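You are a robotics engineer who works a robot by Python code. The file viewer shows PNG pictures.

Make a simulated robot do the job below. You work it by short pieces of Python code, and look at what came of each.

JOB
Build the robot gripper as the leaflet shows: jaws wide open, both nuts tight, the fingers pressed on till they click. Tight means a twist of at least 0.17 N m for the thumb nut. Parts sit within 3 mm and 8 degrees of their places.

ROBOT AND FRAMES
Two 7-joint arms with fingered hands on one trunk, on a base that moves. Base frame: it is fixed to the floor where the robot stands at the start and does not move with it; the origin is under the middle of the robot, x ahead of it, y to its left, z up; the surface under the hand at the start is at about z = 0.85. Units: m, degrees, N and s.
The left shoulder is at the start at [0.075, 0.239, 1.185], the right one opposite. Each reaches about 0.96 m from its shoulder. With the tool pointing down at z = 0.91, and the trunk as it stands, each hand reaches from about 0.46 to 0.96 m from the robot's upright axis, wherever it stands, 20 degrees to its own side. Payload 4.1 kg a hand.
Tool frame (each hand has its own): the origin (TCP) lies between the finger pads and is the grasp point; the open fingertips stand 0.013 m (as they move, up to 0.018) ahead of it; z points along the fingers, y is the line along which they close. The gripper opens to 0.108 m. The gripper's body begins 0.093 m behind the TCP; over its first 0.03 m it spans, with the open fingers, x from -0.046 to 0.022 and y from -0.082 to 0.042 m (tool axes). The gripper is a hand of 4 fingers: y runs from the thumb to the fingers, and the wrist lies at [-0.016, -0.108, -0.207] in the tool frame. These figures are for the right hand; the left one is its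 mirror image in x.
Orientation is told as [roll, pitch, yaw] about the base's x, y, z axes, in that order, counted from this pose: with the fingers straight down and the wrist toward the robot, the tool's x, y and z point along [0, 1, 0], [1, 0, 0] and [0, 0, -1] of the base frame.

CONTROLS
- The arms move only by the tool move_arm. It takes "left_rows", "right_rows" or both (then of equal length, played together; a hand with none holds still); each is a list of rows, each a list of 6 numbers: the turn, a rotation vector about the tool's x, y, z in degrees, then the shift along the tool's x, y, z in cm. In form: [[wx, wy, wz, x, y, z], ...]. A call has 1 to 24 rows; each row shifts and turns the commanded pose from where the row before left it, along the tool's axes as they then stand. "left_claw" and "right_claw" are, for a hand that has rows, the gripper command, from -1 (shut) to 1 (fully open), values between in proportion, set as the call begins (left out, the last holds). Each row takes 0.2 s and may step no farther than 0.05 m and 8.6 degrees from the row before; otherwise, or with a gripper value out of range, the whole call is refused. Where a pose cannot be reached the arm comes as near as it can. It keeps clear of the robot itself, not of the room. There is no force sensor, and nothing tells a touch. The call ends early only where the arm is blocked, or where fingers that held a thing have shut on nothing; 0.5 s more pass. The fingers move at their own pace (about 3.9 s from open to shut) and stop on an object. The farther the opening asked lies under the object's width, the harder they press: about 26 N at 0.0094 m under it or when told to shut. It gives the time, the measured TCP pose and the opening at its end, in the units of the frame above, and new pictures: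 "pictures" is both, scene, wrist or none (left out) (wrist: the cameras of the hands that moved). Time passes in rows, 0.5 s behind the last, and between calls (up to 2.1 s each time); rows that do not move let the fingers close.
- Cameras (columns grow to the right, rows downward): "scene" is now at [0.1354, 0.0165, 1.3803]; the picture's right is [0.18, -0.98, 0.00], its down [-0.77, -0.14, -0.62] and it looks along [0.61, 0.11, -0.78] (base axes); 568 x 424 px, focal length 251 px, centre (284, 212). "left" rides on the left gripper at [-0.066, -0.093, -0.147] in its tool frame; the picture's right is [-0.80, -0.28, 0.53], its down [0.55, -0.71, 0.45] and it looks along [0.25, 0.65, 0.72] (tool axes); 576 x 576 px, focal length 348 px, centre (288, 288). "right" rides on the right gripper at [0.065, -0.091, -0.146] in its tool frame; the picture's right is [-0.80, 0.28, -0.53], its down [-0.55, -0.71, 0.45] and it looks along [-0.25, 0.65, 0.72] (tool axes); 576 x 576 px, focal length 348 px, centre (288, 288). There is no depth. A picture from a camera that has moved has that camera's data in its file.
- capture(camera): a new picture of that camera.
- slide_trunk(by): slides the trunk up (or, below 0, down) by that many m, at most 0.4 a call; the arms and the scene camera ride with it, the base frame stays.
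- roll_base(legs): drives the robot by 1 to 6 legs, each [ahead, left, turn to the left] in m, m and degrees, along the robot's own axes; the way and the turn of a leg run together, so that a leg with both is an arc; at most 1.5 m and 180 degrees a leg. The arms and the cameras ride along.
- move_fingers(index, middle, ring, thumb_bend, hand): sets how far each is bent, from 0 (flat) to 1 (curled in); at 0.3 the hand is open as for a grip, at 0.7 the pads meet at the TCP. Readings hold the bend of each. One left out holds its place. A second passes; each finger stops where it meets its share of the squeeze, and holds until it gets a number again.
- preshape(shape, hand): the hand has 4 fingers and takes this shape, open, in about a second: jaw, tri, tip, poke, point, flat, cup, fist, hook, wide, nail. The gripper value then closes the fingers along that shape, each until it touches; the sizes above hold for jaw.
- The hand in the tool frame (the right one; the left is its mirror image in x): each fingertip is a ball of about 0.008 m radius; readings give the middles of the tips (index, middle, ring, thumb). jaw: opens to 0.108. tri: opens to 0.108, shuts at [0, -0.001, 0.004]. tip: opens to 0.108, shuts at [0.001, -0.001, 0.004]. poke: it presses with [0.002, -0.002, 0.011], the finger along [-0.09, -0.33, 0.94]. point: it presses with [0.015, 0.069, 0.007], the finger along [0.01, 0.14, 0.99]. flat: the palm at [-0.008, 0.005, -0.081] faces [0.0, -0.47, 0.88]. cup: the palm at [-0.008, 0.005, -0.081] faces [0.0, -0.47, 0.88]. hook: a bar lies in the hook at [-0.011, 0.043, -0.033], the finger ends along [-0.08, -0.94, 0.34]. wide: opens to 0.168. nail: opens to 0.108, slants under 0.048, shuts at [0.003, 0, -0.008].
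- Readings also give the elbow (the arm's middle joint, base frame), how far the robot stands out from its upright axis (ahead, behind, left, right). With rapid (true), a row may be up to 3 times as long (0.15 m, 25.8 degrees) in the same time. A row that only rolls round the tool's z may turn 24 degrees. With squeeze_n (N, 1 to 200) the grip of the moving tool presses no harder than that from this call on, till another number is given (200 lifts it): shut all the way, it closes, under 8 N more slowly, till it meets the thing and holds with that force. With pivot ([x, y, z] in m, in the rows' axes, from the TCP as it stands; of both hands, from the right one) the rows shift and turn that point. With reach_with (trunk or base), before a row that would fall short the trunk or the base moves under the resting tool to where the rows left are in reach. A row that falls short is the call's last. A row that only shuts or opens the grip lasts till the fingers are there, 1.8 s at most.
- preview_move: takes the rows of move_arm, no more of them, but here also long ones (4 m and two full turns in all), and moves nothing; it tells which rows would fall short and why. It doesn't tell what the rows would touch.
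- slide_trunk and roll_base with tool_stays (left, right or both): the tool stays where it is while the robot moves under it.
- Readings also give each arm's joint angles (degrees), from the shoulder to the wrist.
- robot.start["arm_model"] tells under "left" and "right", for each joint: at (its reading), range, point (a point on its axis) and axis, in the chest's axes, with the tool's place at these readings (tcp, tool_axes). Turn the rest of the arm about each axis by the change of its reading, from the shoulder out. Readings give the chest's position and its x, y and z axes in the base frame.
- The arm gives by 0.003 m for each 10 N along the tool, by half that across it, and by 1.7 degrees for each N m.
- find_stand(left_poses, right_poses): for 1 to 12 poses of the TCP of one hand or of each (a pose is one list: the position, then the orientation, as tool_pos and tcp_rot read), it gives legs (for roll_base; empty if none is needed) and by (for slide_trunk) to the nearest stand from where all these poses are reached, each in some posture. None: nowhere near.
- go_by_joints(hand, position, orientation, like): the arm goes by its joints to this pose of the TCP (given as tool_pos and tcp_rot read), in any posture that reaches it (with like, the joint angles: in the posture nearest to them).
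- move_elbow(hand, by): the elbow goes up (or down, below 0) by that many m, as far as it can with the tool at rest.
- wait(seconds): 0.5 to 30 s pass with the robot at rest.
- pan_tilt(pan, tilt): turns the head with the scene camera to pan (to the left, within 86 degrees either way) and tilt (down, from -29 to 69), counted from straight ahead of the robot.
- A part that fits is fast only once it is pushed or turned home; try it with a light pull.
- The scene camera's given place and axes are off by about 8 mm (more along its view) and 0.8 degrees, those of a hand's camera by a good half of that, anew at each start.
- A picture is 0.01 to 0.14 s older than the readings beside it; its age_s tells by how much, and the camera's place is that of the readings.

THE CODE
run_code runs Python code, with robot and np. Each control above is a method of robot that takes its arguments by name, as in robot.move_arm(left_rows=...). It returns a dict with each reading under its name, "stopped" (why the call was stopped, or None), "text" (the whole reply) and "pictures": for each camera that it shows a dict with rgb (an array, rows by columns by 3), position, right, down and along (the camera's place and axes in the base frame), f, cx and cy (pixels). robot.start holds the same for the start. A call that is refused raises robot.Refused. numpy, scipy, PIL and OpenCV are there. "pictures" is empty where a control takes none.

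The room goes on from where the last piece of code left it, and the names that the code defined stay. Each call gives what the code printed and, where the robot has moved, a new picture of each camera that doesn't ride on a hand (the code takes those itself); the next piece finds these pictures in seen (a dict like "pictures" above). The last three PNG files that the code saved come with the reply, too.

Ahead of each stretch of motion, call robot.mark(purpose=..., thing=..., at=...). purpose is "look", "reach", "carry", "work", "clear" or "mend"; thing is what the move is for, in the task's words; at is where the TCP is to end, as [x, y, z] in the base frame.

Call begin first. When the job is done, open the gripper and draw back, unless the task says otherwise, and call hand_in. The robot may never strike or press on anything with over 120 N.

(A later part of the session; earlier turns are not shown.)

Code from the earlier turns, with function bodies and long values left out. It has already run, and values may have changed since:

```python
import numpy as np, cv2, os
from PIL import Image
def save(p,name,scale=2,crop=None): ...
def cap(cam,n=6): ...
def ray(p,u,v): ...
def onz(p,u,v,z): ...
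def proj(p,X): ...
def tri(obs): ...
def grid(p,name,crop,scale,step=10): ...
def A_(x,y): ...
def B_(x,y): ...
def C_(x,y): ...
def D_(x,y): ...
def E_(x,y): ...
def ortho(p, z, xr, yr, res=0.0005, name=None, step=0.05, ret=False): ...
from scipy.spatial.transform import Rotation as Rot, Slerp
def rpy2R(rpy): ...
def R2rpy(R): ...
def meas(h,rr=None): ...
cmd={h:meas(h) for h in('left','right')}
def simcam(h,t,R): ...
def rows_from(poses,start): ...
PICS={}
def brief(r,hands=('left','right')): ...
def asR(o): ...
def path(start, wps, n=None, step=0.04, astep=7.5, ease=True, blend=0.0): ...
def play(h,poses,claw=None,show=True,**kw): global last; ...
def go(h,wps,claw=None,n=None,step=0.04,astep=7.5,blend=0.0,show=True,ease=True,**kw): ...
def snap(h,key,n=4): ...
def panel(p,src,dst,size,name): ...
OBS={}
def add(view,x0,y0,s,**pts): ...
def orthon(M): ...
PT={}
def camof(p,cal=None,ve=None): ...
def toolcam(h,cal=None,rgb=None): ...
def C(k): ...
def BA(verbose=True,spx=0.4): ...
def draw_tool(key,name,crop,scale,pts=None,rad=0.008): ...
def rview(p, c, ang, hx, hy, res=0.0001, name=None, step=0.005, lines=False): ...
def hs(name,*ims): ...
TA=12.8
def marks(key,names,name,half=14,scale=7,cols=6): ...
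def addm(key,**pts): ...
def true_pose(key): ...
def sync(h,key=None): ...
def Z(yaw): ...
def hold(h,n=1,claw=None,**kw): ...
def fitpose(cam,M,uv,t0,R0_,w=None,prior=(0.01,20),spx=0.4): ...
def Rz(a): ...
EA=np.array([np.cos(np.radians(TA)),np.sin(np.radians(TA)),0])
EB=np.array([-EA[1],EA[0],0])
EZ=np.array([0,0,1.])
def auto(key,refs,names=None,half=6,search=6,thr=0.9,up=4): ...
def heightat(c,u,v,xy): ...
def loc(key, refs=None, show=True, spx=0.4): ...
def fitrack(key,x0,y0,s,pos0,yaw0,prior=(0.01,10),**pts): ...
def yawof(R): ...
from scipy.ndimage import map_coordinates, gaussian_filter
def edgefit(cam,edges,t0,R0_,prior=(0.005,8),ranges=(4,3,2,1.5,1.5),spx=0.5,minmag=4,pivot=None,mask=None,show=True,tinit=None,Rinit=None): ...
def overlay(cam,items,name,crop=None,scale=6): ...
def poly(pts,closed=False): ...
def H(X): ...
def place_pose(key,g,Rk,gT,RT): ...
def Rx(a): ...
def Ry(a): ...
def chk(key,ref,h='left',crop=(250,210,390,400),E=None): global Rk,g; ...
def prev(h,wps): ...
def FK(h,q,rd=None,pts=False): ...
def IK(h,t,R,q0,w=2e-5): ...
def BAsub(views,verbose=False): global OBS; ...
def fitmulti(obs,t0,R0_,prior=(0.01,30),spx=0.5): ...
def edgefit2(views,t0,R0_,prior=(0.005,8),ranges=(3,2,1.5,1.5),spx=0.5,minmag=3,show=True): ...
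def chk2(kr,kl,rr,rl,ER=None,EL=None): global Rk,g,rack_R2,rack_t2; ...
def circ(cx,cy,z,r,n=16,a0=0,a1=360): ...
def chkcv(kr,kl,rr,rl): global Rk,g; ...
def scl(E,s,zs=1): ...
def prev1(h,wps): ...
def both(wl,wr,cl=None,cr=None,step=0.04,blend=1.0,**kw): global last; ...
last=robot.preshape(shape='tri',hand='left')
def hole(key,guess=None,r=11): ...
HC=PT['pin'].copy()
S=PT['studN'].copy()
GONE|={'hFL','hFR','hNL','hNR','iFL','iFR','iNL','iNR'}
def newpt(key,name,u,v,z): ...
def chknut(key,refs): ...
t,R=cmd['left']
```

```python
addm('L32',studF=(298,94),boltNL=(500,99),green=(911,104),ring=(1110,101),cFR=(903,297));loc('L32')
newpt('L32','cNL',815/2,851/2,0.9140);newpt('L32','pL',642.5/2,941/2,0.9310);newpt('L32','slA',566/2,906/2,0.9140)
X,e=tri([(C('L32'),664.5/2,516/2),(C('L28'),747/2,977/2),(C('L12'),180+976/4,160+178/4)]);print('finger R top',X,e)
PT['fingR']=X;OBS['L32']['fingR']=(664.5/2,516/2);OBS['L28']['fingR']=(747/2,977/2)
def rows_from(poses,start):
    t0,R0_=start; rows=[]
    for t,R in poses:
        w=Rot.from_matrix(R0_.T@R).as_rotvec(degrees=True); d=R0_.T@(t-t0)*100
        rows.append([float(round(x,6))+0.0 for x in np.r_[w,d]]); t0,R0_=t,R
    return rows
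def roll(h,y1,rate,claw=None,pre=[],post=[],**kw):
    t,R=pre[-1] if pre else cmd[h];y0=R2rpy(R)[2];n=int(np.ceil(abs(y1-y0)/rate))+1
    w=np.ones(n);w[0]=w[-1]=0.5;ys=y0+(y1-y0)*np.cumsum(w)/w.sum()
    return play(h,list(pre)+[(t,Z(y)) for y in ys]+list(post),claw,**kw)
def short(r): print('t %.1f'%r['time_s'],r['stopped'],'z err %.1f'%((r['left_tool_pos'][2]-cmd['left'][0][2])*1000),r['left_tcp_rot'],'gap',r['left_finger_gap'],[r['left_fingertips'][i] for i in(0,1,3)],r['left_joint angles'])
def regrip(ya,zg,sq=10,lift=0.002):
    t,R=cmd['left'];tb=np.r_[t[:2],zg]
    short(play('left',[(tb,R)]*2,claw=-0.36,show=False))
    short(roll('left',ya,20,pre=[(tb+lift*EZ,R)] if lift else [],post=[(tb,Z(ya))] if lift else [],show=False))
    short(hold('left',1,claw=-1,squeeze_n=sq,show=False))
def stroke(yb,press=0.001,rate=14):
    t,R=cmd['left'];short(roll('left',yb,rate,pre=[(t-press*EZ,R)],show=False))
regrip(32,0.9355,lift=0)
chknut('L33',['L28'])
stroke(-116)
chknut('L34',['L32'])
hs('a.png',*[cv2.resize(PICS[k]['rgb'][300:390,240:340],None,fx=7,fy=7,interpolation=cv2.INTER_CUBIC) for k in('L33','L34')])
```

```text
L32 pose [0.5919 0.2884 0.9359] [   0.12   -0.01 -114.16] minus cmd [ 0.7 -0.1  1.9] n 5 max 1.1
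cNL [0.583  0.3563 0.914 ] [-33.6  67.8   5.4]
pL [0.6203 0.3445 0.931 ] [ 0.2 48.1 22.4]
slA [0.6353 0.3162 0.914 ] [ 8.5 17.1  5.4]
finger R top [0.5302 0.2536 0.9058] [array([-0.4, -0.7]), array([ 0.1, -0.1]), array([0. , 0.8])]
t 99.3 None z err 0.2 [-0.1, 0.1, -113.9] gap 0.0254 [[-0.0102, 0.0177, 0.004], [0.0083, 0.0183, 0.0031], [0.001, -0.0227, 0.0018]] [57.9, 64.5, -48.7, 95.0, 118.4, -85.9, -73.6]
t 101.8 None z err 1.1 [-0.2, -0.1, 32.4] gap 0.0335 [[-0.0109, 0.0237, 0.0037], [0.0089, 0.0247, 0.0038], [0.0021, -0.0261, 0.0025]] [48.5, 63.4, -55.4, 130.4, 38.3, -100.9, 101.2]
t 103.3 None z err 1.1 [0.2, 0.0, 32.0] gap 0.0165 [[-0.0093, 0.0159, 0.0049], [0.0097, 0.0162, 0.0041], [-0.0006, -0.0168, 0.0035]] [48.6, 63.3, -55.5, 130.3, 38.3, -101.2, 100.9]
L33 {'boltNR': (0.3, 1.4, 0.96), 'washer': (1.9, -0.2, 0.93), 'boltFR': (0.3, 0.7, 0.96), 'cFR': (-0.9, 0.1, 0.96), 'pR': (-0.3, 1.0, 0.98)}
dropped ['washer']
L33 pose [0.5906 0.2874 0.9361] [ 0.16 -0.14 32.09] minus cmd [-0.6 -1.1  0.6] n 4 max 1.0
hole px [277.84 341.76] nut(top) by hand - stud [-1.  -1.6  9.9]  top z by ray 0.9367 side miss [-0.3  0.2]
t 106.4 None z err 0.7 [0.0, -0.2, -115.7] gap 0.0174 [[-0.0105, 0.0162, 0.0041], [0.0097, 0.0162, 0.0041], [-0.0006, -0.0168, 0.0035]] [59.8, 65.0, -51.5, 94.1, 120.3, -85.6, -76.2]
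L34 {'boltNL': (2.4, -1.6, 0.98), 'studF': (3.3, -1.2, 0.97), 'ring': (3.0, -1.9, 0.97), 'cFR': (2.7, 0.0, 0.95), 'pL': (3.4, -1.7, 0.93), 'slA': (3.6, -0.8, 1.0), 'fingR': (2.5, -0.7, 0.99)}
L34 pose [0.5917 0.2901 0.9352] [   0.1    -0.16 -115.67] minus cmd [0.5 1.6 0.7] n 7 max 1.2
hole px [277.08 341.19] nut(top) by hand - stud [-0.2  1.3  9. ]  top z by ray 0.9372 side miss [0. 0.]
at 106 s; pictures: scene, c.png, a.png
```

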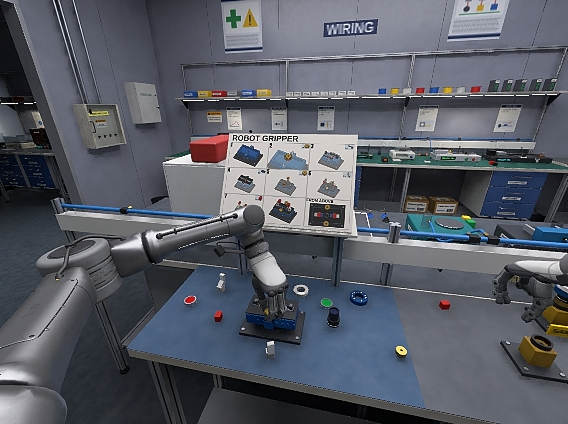

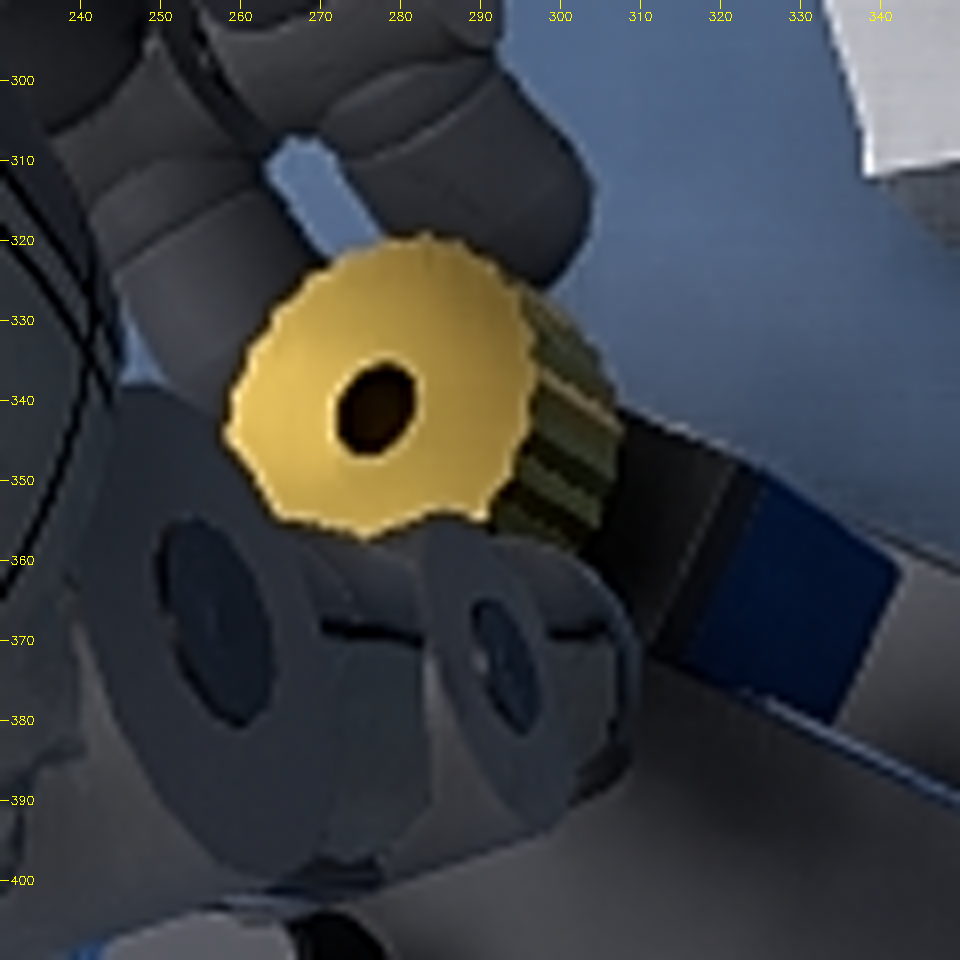

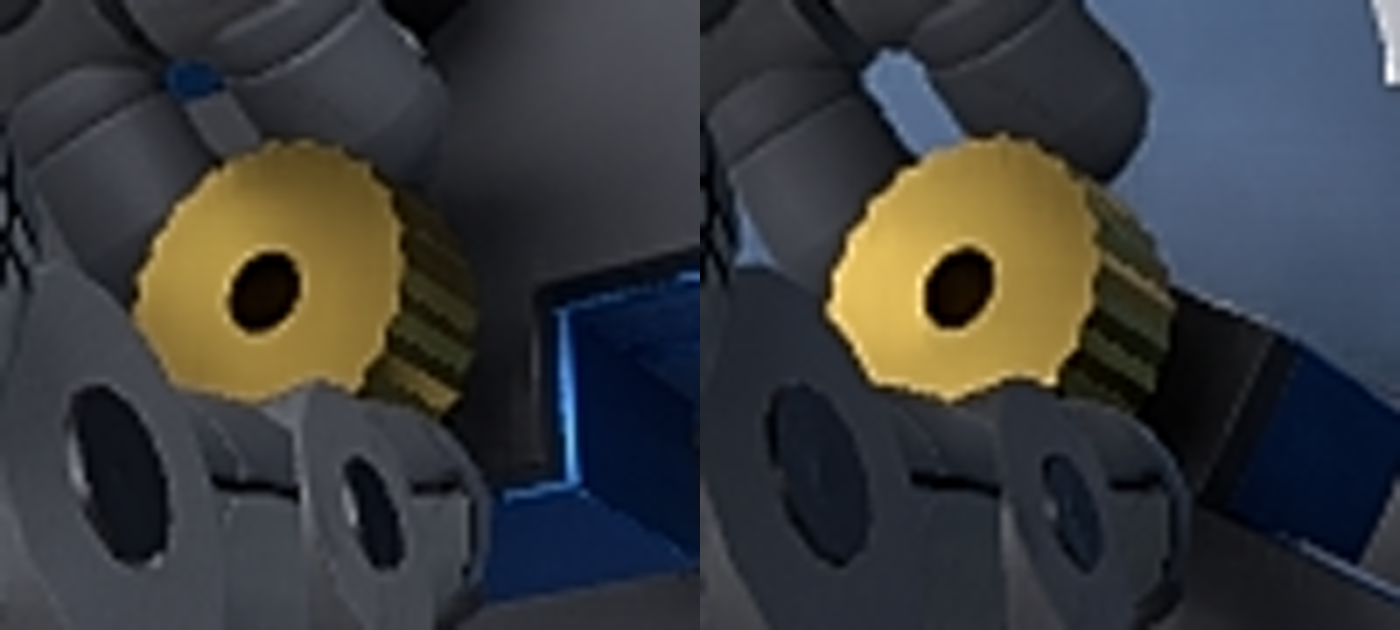

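```python
def nutE(hh=10.5,H_=18,rc=7): return circ(0,0,0,12.6,24)+circ(0,0,-hh,12.6,24)+circ(0,0,-H_,rc,24)+circ(0,0,0,3.2)
ims=[]
for k,n in(('L4','nut1'),('L8','nut1'),('L15','nut1')):
    loc(k,show=False);u,v=proj(C(k),PT[n]).astype(int)
    ims.append(overlay(C(k),[(nutE(),PT[n],np.eye(3))],'a.png',(u-15,v-15,u+25,v+25),12))
hs('a.png',*ims)
def knurl(key,zt=None):
    c=C(key);uv=hole(key);X=heightat(c,*uv,S) if zt is None else onz(c,*uv,zt)
    im=gaussian_filter(c['rgb'][...,0].astype(float),0.4)
    an=np.radians(np.arange(0,360,1.0));rr=np.arange(0.0110,0.0140,0.0001)
    P=X+rr[:,None,None]*np.stack([np.cos(an),np.sin(an),0*an],-1)[None];q=proj(c,P)-0.5
    return map_coordinates(im,[q[...,1],q[...,0]],order=3)
out=[]
for k in('L27','L31','L32','L33','L34'):
    U=knurl(k,0.8684 if k=='L27' else None);y=R2rpy(true_pose(k)[1])[2];U=np.roll(U,-int(round(y))+180,1)
    prof=(U/U[:3].mean(0)).clip(0,1.2).sum(0);prof=prof-gaussian_filter(prof,6);a=np.radians(np.arange(360)-180+round(y)-y)
    m=(np.arange(360)>45)&(np.arange(360)<270)
    sp={n:np.sum((prof*np.exp(-1j*n*a))[m]) for n in range(16,40)};n=max(sp,key=lambda n:abs(sp[n]))
    print(k,n,abs(sp[n]).round(1),'phase in tool deg',(-np.degrees(np.angle(sp[n]))/n).round(2));out.append(cv2.resize(U,None,fx=4,fy=4))
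Image.fromarray(np.vstack(out).clip(0,255).astype(np.uint8)).save('b.png')
pr_=snap('right','R15',4);save(pr_,'c.png',1.5)
```

```text
L27 25 125.0 phase in tool deg -0.15
L31 24 143.9 phase in tool deg 3.54
L32 24 208.1 phase in tool deg 3.88
L33 24 154.9 phase in tool deg -7.21
L34 24 218.1 phase in tool deg -7.18
at 106 s; pictures: a.png, b.png, c.png
```

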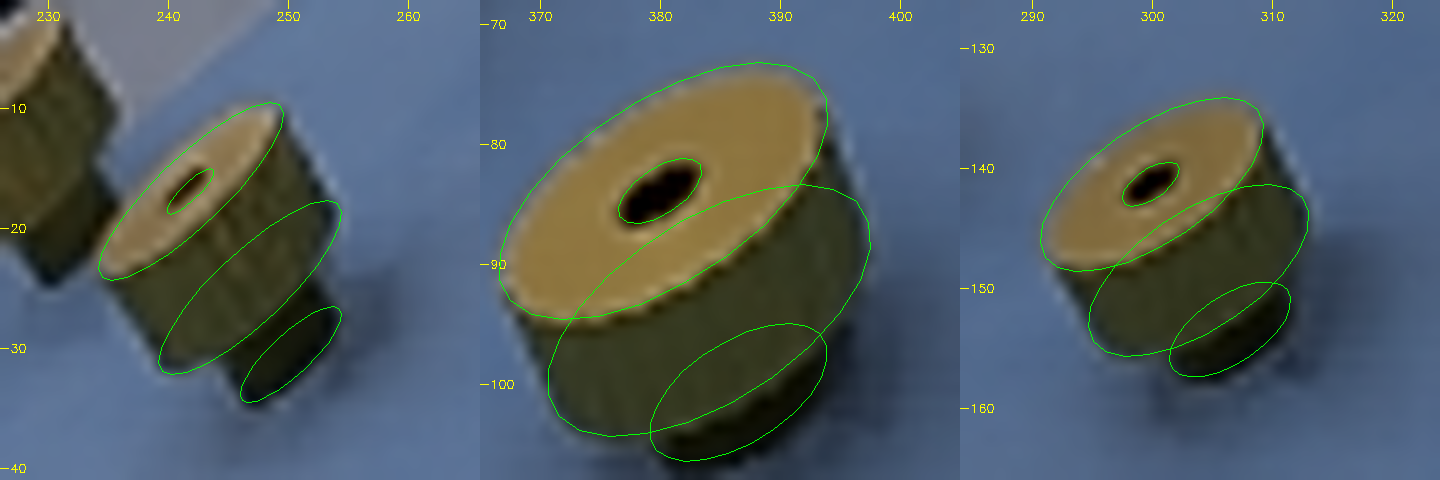

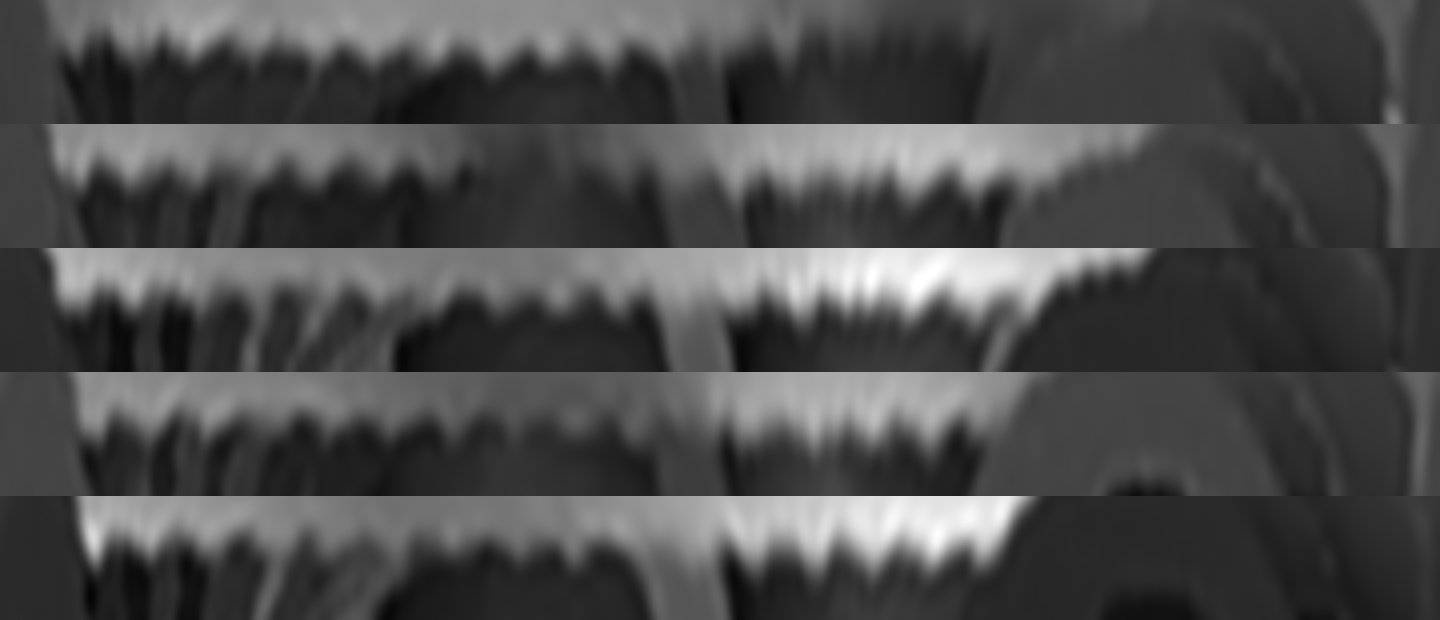

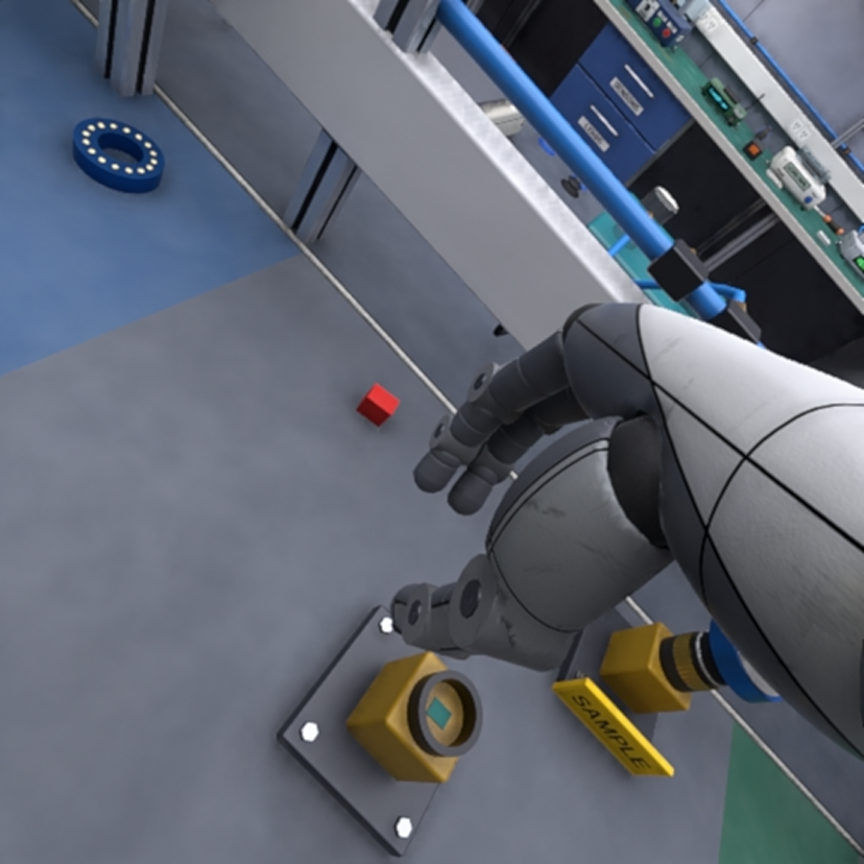

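```python
def nutz(key):
    c=C(key);uv=hole(key);return heightat(c,*uv,S)[2]
for k in('L31','L33','L32','L34'): print(k,round(nutz(k),5))
def reg(k1,k2,cen,h=0.008):
    a,b=[cv2.cvtColor(rview(C(k),cen,TA,h,h,res=0.0001,step=0),cv2.COLOR_RGB2GRAY).astype(np.float32) for k in(k1,k2)]
    a,b=[rview(C(k),cen,TA,hh,hh,res=0.00005,step=0) for k,hh in((k1,h),(k2,h+0.002))]
    r=cv2.matchTemplate(b,a,cv2.TM_CCOEFF_NORMED);_,mx,_,(x,y)=cv2.minMaxLoc(r);return np.array([-(y-40)*0.05,-(x-40)*0.05]),round(mx,3)
def HP(a,b,z): return np.r_[(HC+a/1000*EA+b/1000*EB)[:2],z]
for k1,k2,cs in(('L32','L34',[HP(-44,12,0.9105),HP(0,22,0.914),HP(0,0,0.925)]),('L31','L33',[HP(-37,-13,0.9105),HP(0,-22,0.914)])):
    d=S-C(k2)['position'];print('nut',reg(k1,k2,np.r_[S[:2],0.937],0.006),'per mm down',np.array([d@EA,d@EB])/(d[2]+0.01))
    for c_ in cs: print('   ref',reg(k1,k2,c_,0.007))
```

```text
L31 0.93696
L33 0.93665
L32 0.93739
L34 0.93717
nut (array([-0.05,  0.2 ]), 0.982) per mm down [0.0783 0.8406]
   ref (array([0., 0.]), 0.976)
   ref (array([0.  , 0.45]), 0.977)
   ref (array([-0.95, -1.  ]), 0.9)
nut (array([-0.5 ,  0.05]), 0.989) per mm down [-0.515  -0.6677]
   ref (array([-0.3,  0.2]), 0.887)
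   ref (array([1.05, 0.6 ]), 0.845)
at 106 s; pictures: none, as the robot has not moved
```

```python
t,R=cmd['left']
for ya,yb in((45,-125),(55,-135),(65,-145),(80,-160)):
    print(ya,yb);prev1('left',[(t,Z(-40)),(t,Z(ya)),(t,Z(-40)),(t,Z(yb)),(t,Z(-40)),(t,Z(ya-3))])
print([l for l in last['text'].split('\n') if 'allow' in l])
```

```text
45 -125
every row is in reach
55 -135
every row is in reach
65 -145
every row is in reach
80 -160
every row is in reach
["left joints allow a turn about the tool's z of: [120.0, -210.0]"]
at 106 s; pictures: scene
```

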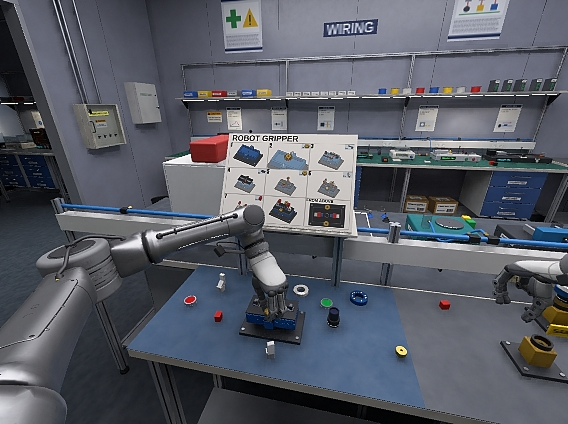

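```python
def phase(key):
    U=knurl(key);y=R2rpy(true_pose(key)[1])[2];U=np.roll(U,-int(round(y))+180,1)
    prof=(U/U[:3].mean(0)).clip(0,1.2).sum(0);prof=prof-gaussian_filter(prof,6);a=np.radians(np.arange(360)-180+round(y)-y)
    m=(np.arange(360)>25)&(np.arange(360)<245);z=np.sum((prof*np.exp(-24j*a))[m]);return -np.degrees(np.angle(z))/24,y
import io,contextlib
NK=[100]
def look_nut(refs):
    NK[0]+=1;key='N%d'%NK[0];snap('left',key,3)
    with contextlib.redirect_stdout(io.StringIO()): t,R=loc(key,refs)
    uv=hole(key)
    if uv is None: print(key,'no hole');return key,None,None
    ph,y=phase(key);z=nutz(key)
    print(' ',key,'n',len(OBS.get(key,{})),'hand-cmd',((t-cmd['left'][0])*1000).round(1),'hand-stud',((t-S)*1000).round(1),'yaw %.2f'%y,'hole',uv.round(1),'nut z %.2f'%(z*1000),'phase %.1f'%ph)
    return key,z,ph
def cycle(ya,yb,zg,ra,rb,sq=10,lift=0):
    regrip(ya,zg,sq,lift);ka,za,pa=look_nut(ra)
    assert not last['stopped'] and pa is not None
    stroke(yb);kb,zb,pb=look_nut(rb)
    sl=(pb-pa+7.5)%15-7.5;print('  slip (mod 15) %.1f'%sl);return ka,kb,zb,sl
cmd['left']=(cmd['left'][0]+[0,0.0002,0],cmd['left'][1])
for i in range(2):
    ka,kb,zb,sl=cycle(65,-135,0.9355-0.0005*i,['L28'],['L32'])
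    if abs(sl)>1.5 or last['stopped']: break
hs('a.png',*[cv2.resize(PICS[k]['rgb'][280:410,230:370],None,fx=5,fy=5,interpolation=cv2.INTER_CUBIC) for k in(ka,kb)])
hs('b.png',PICS[ka]['rgb'],PICS[kb]['rgb'])
```

```text
t 107.3 None z err 0.1 [-0.1, -0.2, -115.7] gap 0.0244 [[-0.01, 0.0192, 0.0035], [0.0102, 0.019, 0.0034], [0.0015, -0.0205, 0.0029]] [59.9, 64.9, -51.6, 94.0, 120.3, -85.8, -76.1]
t 110.2 None z err 1.0 [-0.2, -0.1, 65.1] gap 0.034 [[-0.0096, 0.0249, 0.0049], [0.0097, 0.0259, 0.0035], [0.0021, -0.0259, 0.003]] [64.1, 60.3, -69.6, 125.2, 55.5, -114.3, 138.2]
t 111.7 None z err 0.8 [0.1, -0.1, 64.9] gap 0.0187 [[-0.0103, 0.0156, 0.0038], [0.0089, 0.0161, 0.0044], [0.0001, -0.0177, 0.0038]] [64.2, 60.2, -69.6, 125.0, 55.5, -114.3, 138.0]
  N101 n 3 hand-cmd [-0.1 -1.   0.4] hand-stud [-0.7 -1.1  9.2] yaw 64.84 hole [279.1 342.1] nut z 936.43 phase 6.8
t 115.6 None z err 1.2 [0.3, -0.1, -134.5] gap 0.017 [[-0.0083, 0.0162, 0.0035], [0.01, 0.0155, 0.0038], [0.0001, -0.0177, 0.0038]] [72.8, 63.3, -69.2, 88.4, 127.8, -89.9, -96.0]
  N102 n 4 hand-cmd [0.7 0.8 1. ] hand-stud [0.2 0.6 8.8] yaw -134.63 hole [278.9 342.3] nut z 936.47 phase 6.9
  slip (mod 15) 0.1
t 117.2 None z err 1.0 [0.1, 0.1, -134.5] gap 0.0346 [[-0.01, 0.0243, 0.0056], [0.0084, 0.0253, 0.0048], [0.0025, -0.0258, 0.0026]] [72.8, 63.3, -69.1, 88.6, 127.6, -90.0, -95.7]
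t 120.1 None z err -0.2 [0.2, -0.3, 65.3] gap 0.0359 [[-0.0094, 0.0253, 0.0037], [0.0099, 0.0246, 0.0036], [0.0025, -0.0258, 0.0026]] [72.8, 62.5, -81.0, 125.3, 59.5, -107.6, 142.7]
t 121.8 None z err -0.3 [0.3, -0.4, 65.2] gap 0.0193 [[-0.0089, 0.0164, 0.0036], [0.0102, 0.015, 0.0038], [0.0009, -0.0192, 0.0033]] [72.9, 62.5, -81.0, 125.3, 59.5, -107.6, 142.6]
  N103 n 3 hand-cmd [ 0.3  0.  -0.4] hand-stud [-0.2 -0.1  7.8] yaw 65.21 hole [279.3 343.4] nut z 935.45 phase 1.9
t 125.7 None z err 0.5 [0.0, 0.2, -134.8] gap 0.018 [[-0.0099, 0.0152, 0.0042], [0.0102, 0.015, 0.0038], [0.0016, -0.0181, 0.0043]] [78.2, 63.9, -78.0, 88.1, 131.6, -86.4, -99.0]
  N104 n 4 hand-cmd [ 0.6 -0.2  0. ] hand-stud [ 0.  -0.3  7.3] yaw -134.90 hole [278.8 343.3] nut z 935.78 phase -2.8
  slip (mod 15) -4.7
at 126 s; pictures: scene, a.png, b.png
```

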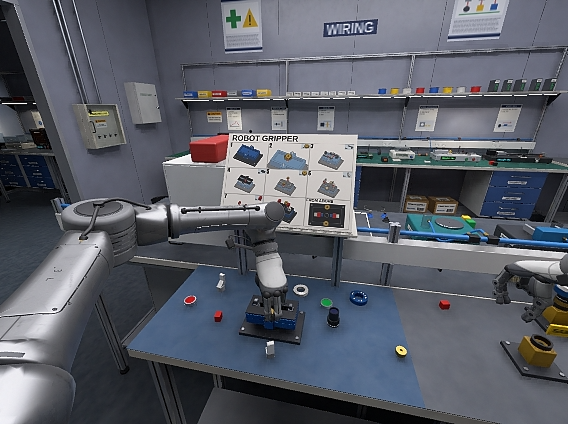

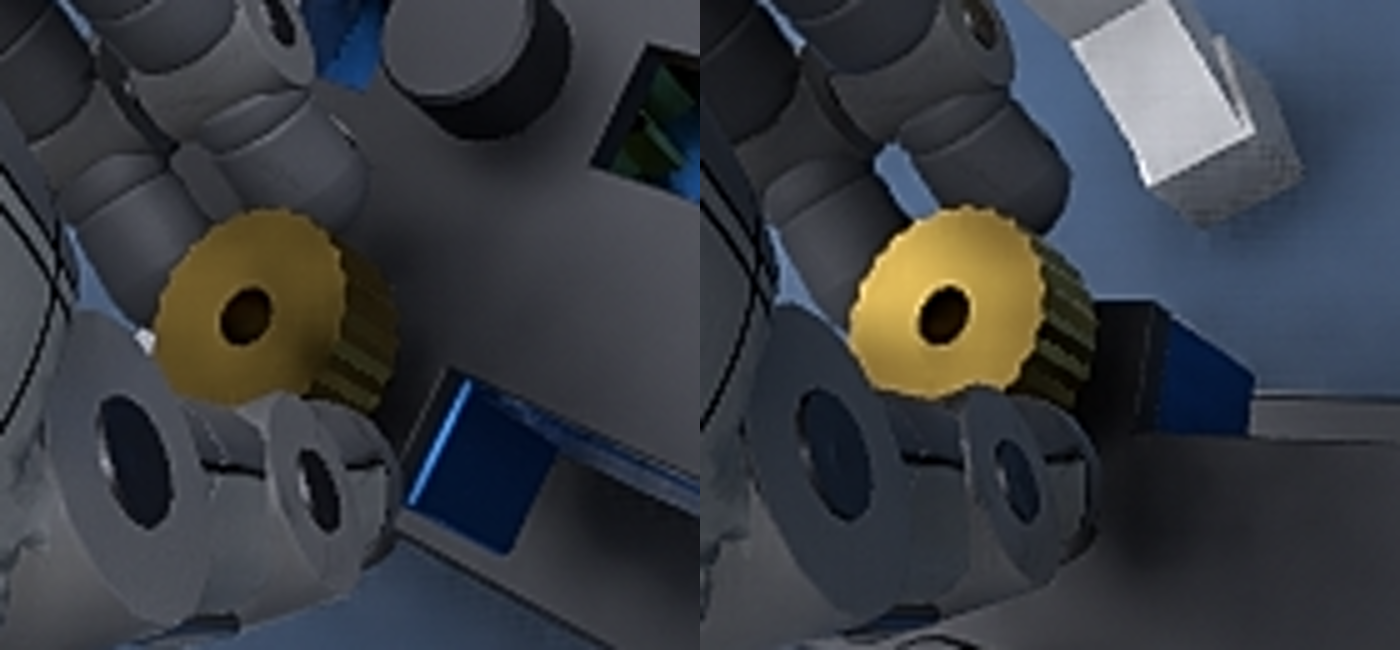

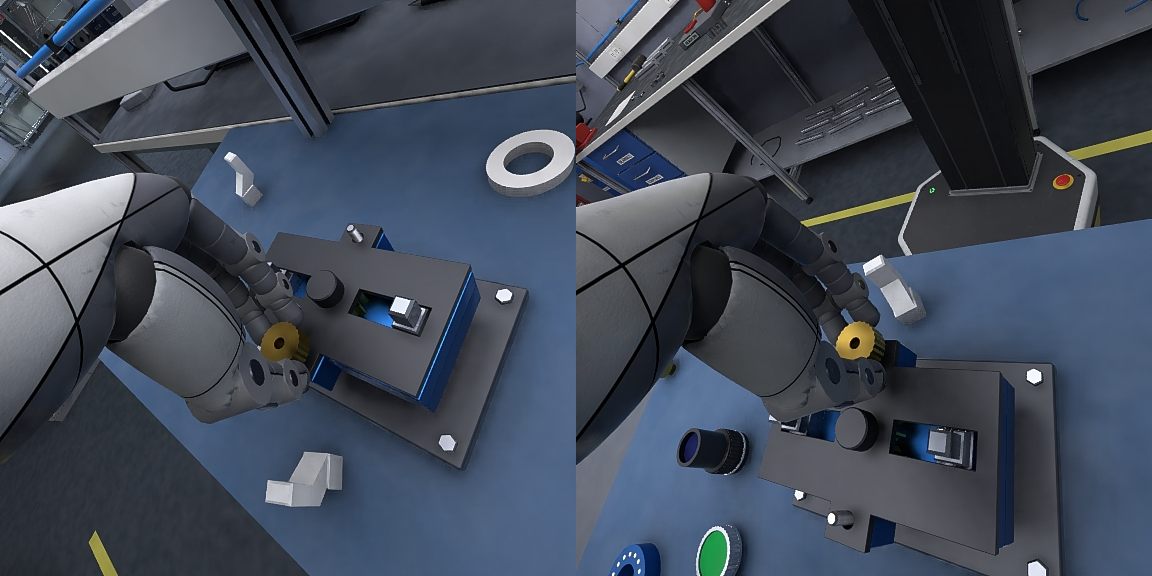

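```python
for i in range(2):
    ka,kb,zb,sl=cycle(65,-135,zb-0.0014,['N101','L28'],['N102','L32'])
    if last['stopped']: break
hs('a.png',*[cv2.resize(PICS[k]['rgb'][280:410,230:370],None,fx=5,fy=5,interpolation=cv2.INTER_CUBIC) for k in(ka,kb)])
```

```text
t 127.2 None z err 0.3 [-0.1, 0.1, -134.6] gap 0.0348 [[-0.0091, 0.0251, 0.0038], [0.0096, 0.025, 0.0046], [0.002, -0.0254, 0.0026]] [78.3, 63.9, -78.1, 88.1, 131.5, -86.4, -98.7]
t 130.1 None z err 1.3 [0.1, 0.0, 65.3] gap 0.0345 [[-0.0098, 0.0247, 0.0042], [0.0096, 0.025, 0.0046], [0.002, -0.0254, 0.0026]] [81.3, 63.8, -90.6, 126.0, 62.9, -101.8, 145.8]
t 131.6 None z err -0.4 [0.3, -0.3, 65.2] gap 0.018 [[-0.0099, 0.015, 0.0043], [0.009, 0.0149, 0.004], [-0.0004, -0.0181, 0.0026]] [81.3, 63.7, -90.7, 125.9, 63.0, -101.9, 145.6]
  N105 n 3 hand-cmd [-0.1 -0.6  0.3] hand-stud [-0.6 -0.7  7.9] yaw 65.10 hole [279.  342.3] nut z 935.53 phase 6.8
t 135.4 None z err 0.3 [0.2, -0.1, -134.5] gap 0.0166 [[-0.0099, 0.015, 0.0049], [0.009, 0.0149, 0.004], [0.0015, -0.0177, 0.0033]] [80.1, 64.0, -81.3, 87.6, 133.5, -85.0, -100.5]
  N106 n 4 hand-cmd [0.6 0.2 0.4] hand-stud [0.  0.1 7. ] yaw -134.62 hole [279.1 342.8] nut z 935.05 phase 5.8
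  slip (mod 15) -1.0
t 137.0 None z err 0.2 [0.1, -0.1, -134.5] gap 0.034 [[-0.0094, 0.0247, 0.0055], [0.0091, 0.0243, 0.004], [0.0028, -0.0257, 0.0026]] [80.1, 63.9, -81.2, 87.8, 133.2, -85.1, -100.1]
t 139.9 None z err 0.2 [-0.2, -0.2, 65.3] gap 0.0344 [[-0.0096, 0.0265, 0.0036], [0.0102, 0.0245, 0.0054], [0.0028, -0.0257, 0.0026]] [84.0, 63.9, -94.8, 126.1, 63.2, -99.1, 147.1]
t 141.6 None z err 0.1 [-0.1, -0.3, 65.3] gap 0.0164 [[-0.0097, 0.0161, 0.0043], [0.0098, 0.0155, 0.0033], [0.001, -0.0189, 0.0031]] [84.0, 63.7, -94.8, 126.0, 63.3, -99.2, 147.0]
  N107 n 3 hand-cmd [ 0.1 -0.3 -0.4] hand-stud [-0.4 -0.5  6.6] yaw 65.26 hole [278.8 342.7] nut z 934.45 phase 0.3
t 145.6 None z err 0.5 [0.2, -0.1, -134.7] gap 0.0149 [[-0.011, 0.0145, 0.0031], [0.0094, 0.0151, 0.0051], [0.001, -0.0189, 0.0031]] [82.3, 63.8, -84.8, 87.4, 135.0, -83.7, -101.8]
  N108 n 3 hand-cmd [ 0.6 -0.5  0.6] hand-stud [ 0.1 -0.6  6.5] yaw -134.82 hole [279.3 343. ] nut z 935.06 phase -4.4
  slip (mod 15) -4.7
at 146 s; pictures: scene, a.png
```

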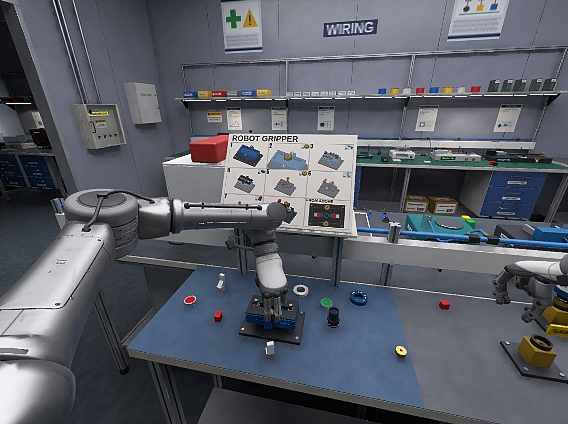

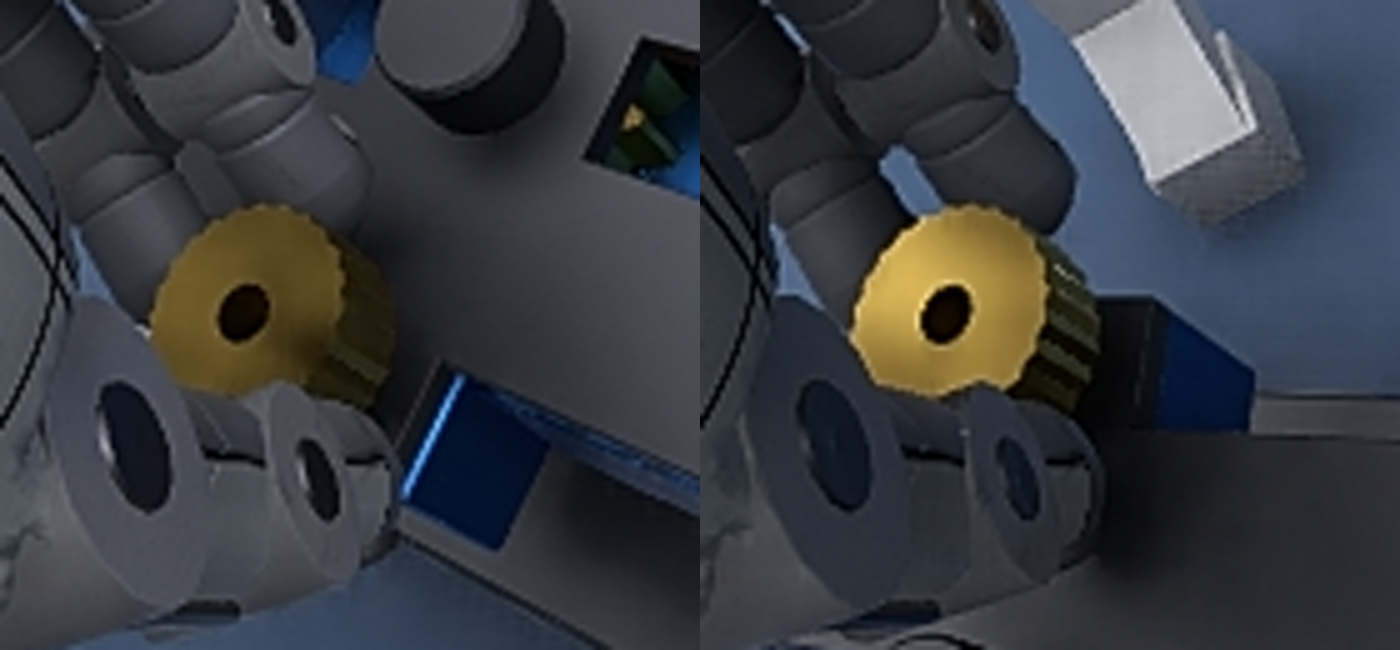

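```python
LM={'cNR':HP(-34.6,-67.6,0.914),'cFR':HP(35,-67.3,0.914),'cNL':HP(-34.2,67.8,0.914),'cFL':HP(35.4,67.8,0.914)}
for a in(-7.6,8.3):
    for b in(-17,17,-58.8,59): LM['s%d_%d'%(a,b)]=HP(a,b,0.914)
for a in(-49.5,-34.6,35.2,50.2):
    for b in(-11.8,12): LM['e%d_%d'%(a,b)]=HP(a,b,0.9125)
for k,v in LM.items():
    if k not in PT: PT[k]=v
names=list(LM)+['boltNR','boltFR','boltNL','boltFL','studF','pR','pL','fingR']
marks('N101',names,'a.png',cols=8,scale=6);marks('N102',names,'b.png',cols=8,scale=6)
```

```text
at 146 s; pictures: a.png, b.png
```

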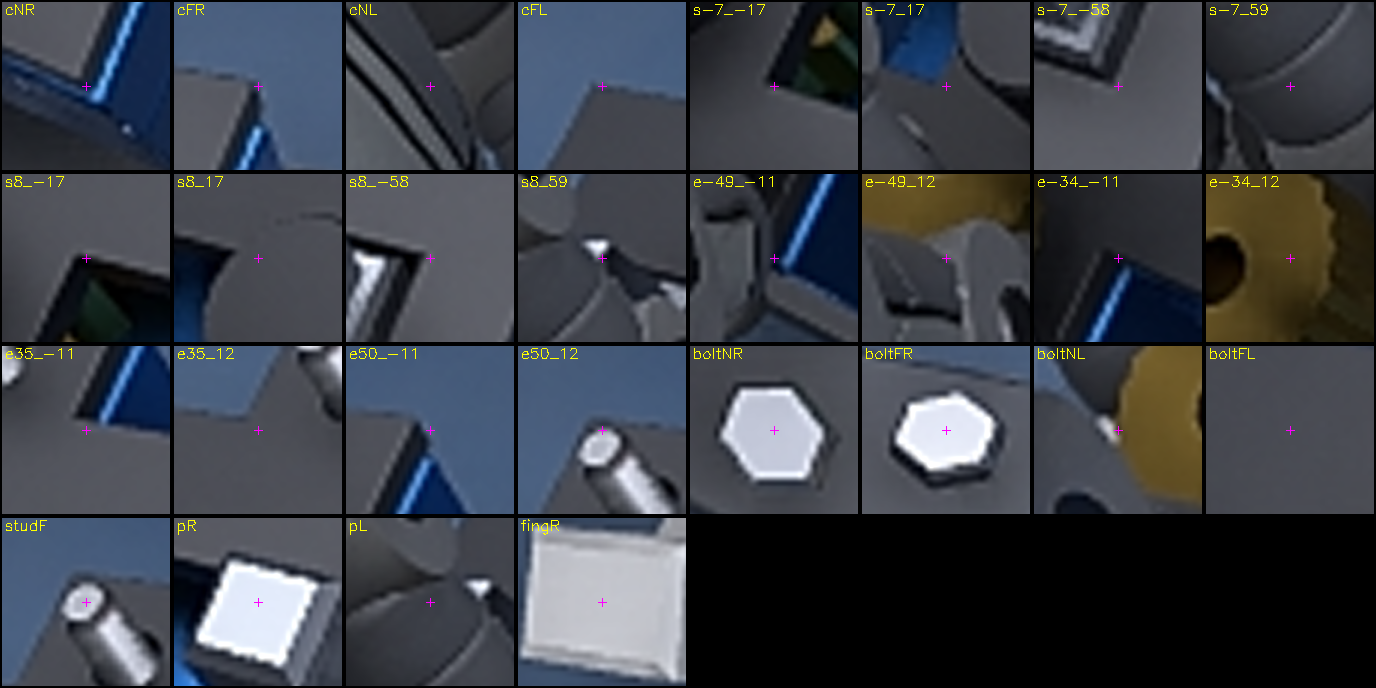

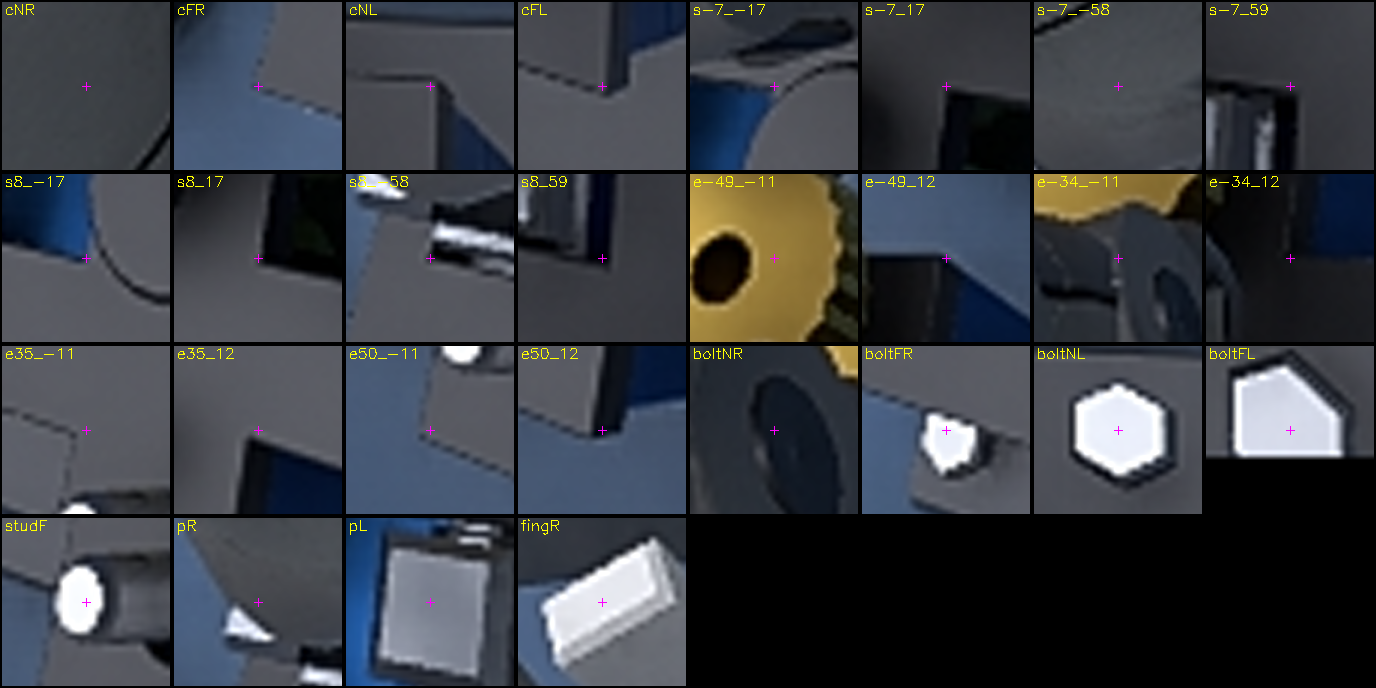

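```python
def pseudo(key,names):
    OBS[key]={k:tuple(proj(C(key),PT[k])) for k in names}
addm('N101',boltNR=(772,433),boltFR=(946,431),studF=(84,602),cFR=(254,82),cFL=(592,85),cNR=(82,80));loc('N101')
addm('N102',boltNL=(1119,429),studF=(78,599),cNL=(437,82),cFL=(607,95),cFR=(255,90));loc('N102')
pseudo('N101',['cNR','cFR','cFL','s-7_-17','s-7_-58','s8_-17','s8_-58','e-34_-11','e35_-11','e50_-11','boltNR','boltFR','studF'])
pseudo('N102',['cFR','cNL','cFL','s-7_17','s-7_59','s8_17','s8_59','e-49_12','e35_12','e50_12','boltNL','studF','fingR'])
for i in range(101,109):
    k='N%d'%i
    if i>102:
        OBS[k]={}
        with contextlib.redirect_stdout(io.StringIO()): loc(k,['N101' if i%2 else 'N102'])
    print(k,len(OBS[k]),round(nutz(k)*1000,2))
zb=nutz('N108')
for i in range(2):
    ka,kb,zb,sl=cycle(65,-135,zb-0.0008,['N101'],['N102'],lift=0.005)
    if last['stopped']: break
hs('a.png',*[cv2.resize(PICS[k]['rgb'][280:410,230:370],None,fx=5,fy=5,interpolation=cv2.INTER_CUBIC) for k in(ka,kb)])
```

```text
N101 pose [0.5911 0.2876 0.9357] [ 0.06 -0.09 64.82] minus cmd [-0.1 -1.1  0.2] n 7 max 1.3
dropped ['fingR']
N102 pose [0.5919 0.2889 0.9348] [   0.29    0.12 -134.62] minus cmd [0.7 0.2 0.3] n 6 max 1.6
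N101 13 936.09
N102 13 936.37
N103 13 935.55
N104 12 935.81
N105 13 935.13
N106 12 935.12
N107 13 934.42
N108 12 934.92
t 146.5 None z err 0.9 [-0.1, 0.0, -134.6] gap 0.0232 [[-0.0095, 0.0184, 0.0042], [0.0089, 0.0176, 0.0039], [0.0001, -0.0225, 0.0026]] [82.4, 63.9, -84.9, 87.5, 135.0, -83.7, -101.5]
t 149.8 None z err 1.8 [0.1, -0.1, 65.5] gap 0.0338 [[-0.01, 0.0257, 0.0054], [0.0092, 0.0248, 0.0042], [0.0021, -0.0249, 0.0039]] [86.0, 63.5, -97.6, 125.9, 64.1, -97.6, 148.0]
t 151.3 None z err 1.7 [0.3, -0.2, 65.4] gap 0.0177 [[-0.0102, 0.015, 0.005], [0.0103, 0.0146, 0.0041], [0.001, -0.018, 0.0033]] [86.1, 63.4, -97.6, 125.8, 64.1, -97.7, 147.8]
  N109 n 13 hand-cmd [-0.  -0.7  0.1] hand-stud [-0.6 -0.8  7.5] yaw 65.28 hole [280.1 342.9] nut z 933.96 phase 5.4
t 155.5 None z err -1.0 [0.0, -0.1, -134.7] gap 0.0186 [[-0.0104, 0.0135, 0.0052], [0.0088, 0.0146, 0.0042], [0.0017, -0.0178, 0.0023]] [82.2, 63.7, -84.5, 87.2, 134.9, -84.1, -101.5]
  N110 n 11 hand-cmd [ 0.1 -0.4  0. ] hand-stud [-0.4 -0.5  6.4] yaw -134.80 hole [279.8 343.9] nut z 934.37 phase 4.9
  slip (mod 15) -0.5
t 157.3 None z err -0.9 [-0.2, 0.1, -134.6] gap 0.036 [[-0.0104, 0.0247, 0.0046], [0.0091, 0.0246, 0.0044], [0.0025, -0.0248, 0.003]] [82.3, 63.8, -84.5, 87.4, 134.7, -84.1, -101.3]
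t 160.6 None z err -0.7 [-0.1, -0.4, 65.6] gap 0.0359 [[-0.0104, 0.0247, 0.0046], [0.0091, 0.0246, 0.0044], [0.0025, -0.0248, 0.003]] [86.0, 63.7, -97.3, 125.9, 64.1, -97.9, 147.9]
t 162.3 None z err -1.0 [0.2, -0.3, 65.4] gap 0.0202 [[-0.0102, 0.0156, 0.0039], [0.0099, 0.0156, 0.0042], [0.0015, -0.0199, 0.0035]] [86.0, 63.6, -97.3, 125.9, 64.1, -97.9, 147.8]
  N111 n 12 hand-cmd [ 0.2 -0.2 -0.4] hand-stud [-0.3 -0.4  6.5] yaw 65.40 hole [279.9 343.5] nut z 933.30 phase -0.2
t 166.3 None z err 1.4 [0.2, -0.2, -134.6] gap 0.0186 [[-0.0096, 0.015, 0.0035], [0.0102, 0.0152, 0.0043], [0.001, -0.0174, 0.0033]] [82.1, 63.9, -84.6, 87.4, 135.0, -83.7, -101.7]
  N112 n 11 hand-cmd [ 0.3 -0.4  0.1] hand-stud [-0.2 -0.6  6. ] yaw -134.73 hole [279.9 343.8] nut z 933.83 phase -2.7
  slip (mod 15) -2.5
at 166 s; pictures: scene, a.png
```

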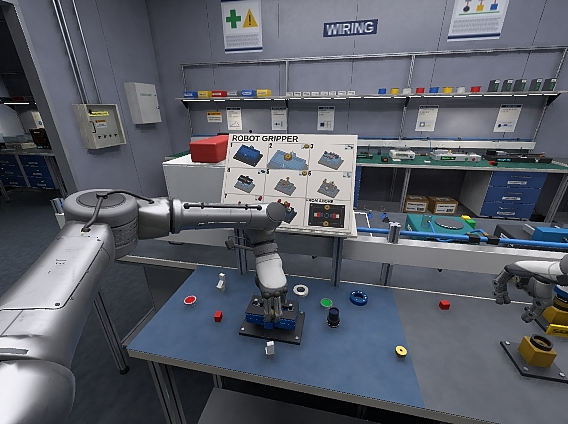

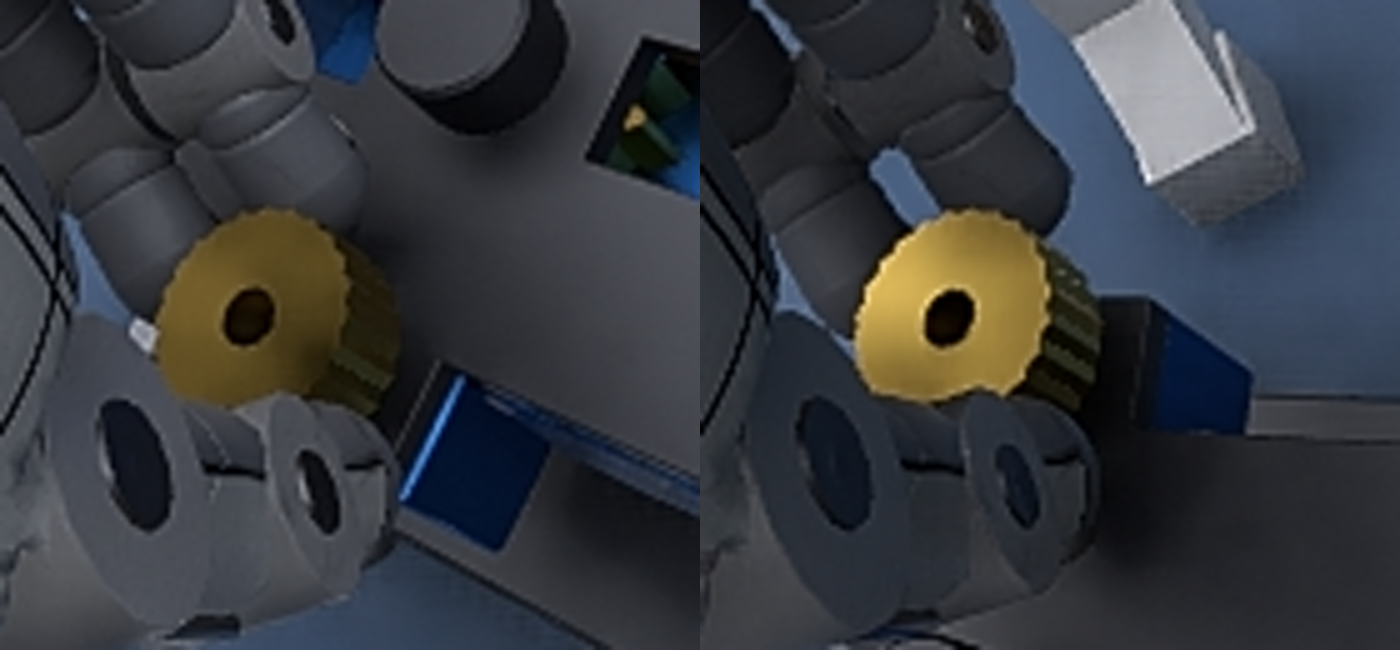

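```python
def show2(*ks): hs('a.png',*[cv2.resize(PICS[k]['rgb'][280:410,230:370],None,fx=5,fy=5,interpolation=cv2.INTER_CUBIC) for k in ks])
ka,kb,zb,sl=cycle(65,-135,zb-0.0008,['N101'],['N102'],lift=0.005)
show2(ka,kb)
```

```text
t 168.2 None z err 0.6 [0.0, 0.0, -134.6] gap 0.035 [[-0.0101, 0.0247, 0.004], [0.0092, 0.0248, 0.0044], [0.0015, -0.0263, 0.0024]] [82.2, 63.9, -84.6, 87.4, 134.8, -83.8, -101.5]
t 171.4 None z err 1.1 [0.0, -0.1, 65.7] gap 0.0349 [[-0.0101, 0.0247, 0.004], [0.0092, 0.0248, 0.0044], [0.0015, -0.0263, 0.0024]] [86.3, 63.6, -97.6, 125.8, 64.3, -97.5, 147.9]
t 172.9 None z err 0.4 [0.2, -0.1, 65.6] gap 0.0183 [[-0.0098, 0.0145, 0.0038], [0.0097, 0.0153, 0.0042], [0.0007, -0.0182, 0.0043]] [86.2, 63.6, -97.6, 125.8, 64.3, -97.5, 147.9]
  N113 n 13 hand-cmd [ 0.4 -0.6 -0.3] hand-stud [-0.1 -0.7  6.1] yaw 65.49 hole [279.3 343.3] nut z 932.96 phase 6.1
t 177.0 None z err 1.2 [-0.2, -0.1, -134.2] gap 0.0168 [[-0.0088, 0.0149, 0.0045], [0.0093, 0.0139, 0.0047], [0.0007, -0.0182, 0.0043]] [82.6, 63.8, -85.3, 87.3, 135.3, -83.5, -101.5]
  N114 n 12 hand-cmd [ 0.4 -0.3  0.4] hand-stud [-0.1 -0.5  5.7] yaw -134.28 hole [279.7 343.5] nut z 933.72 phase -5.5
  slip (mod 15) 3.4
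at 177 s; pictures: scene, a.png
```

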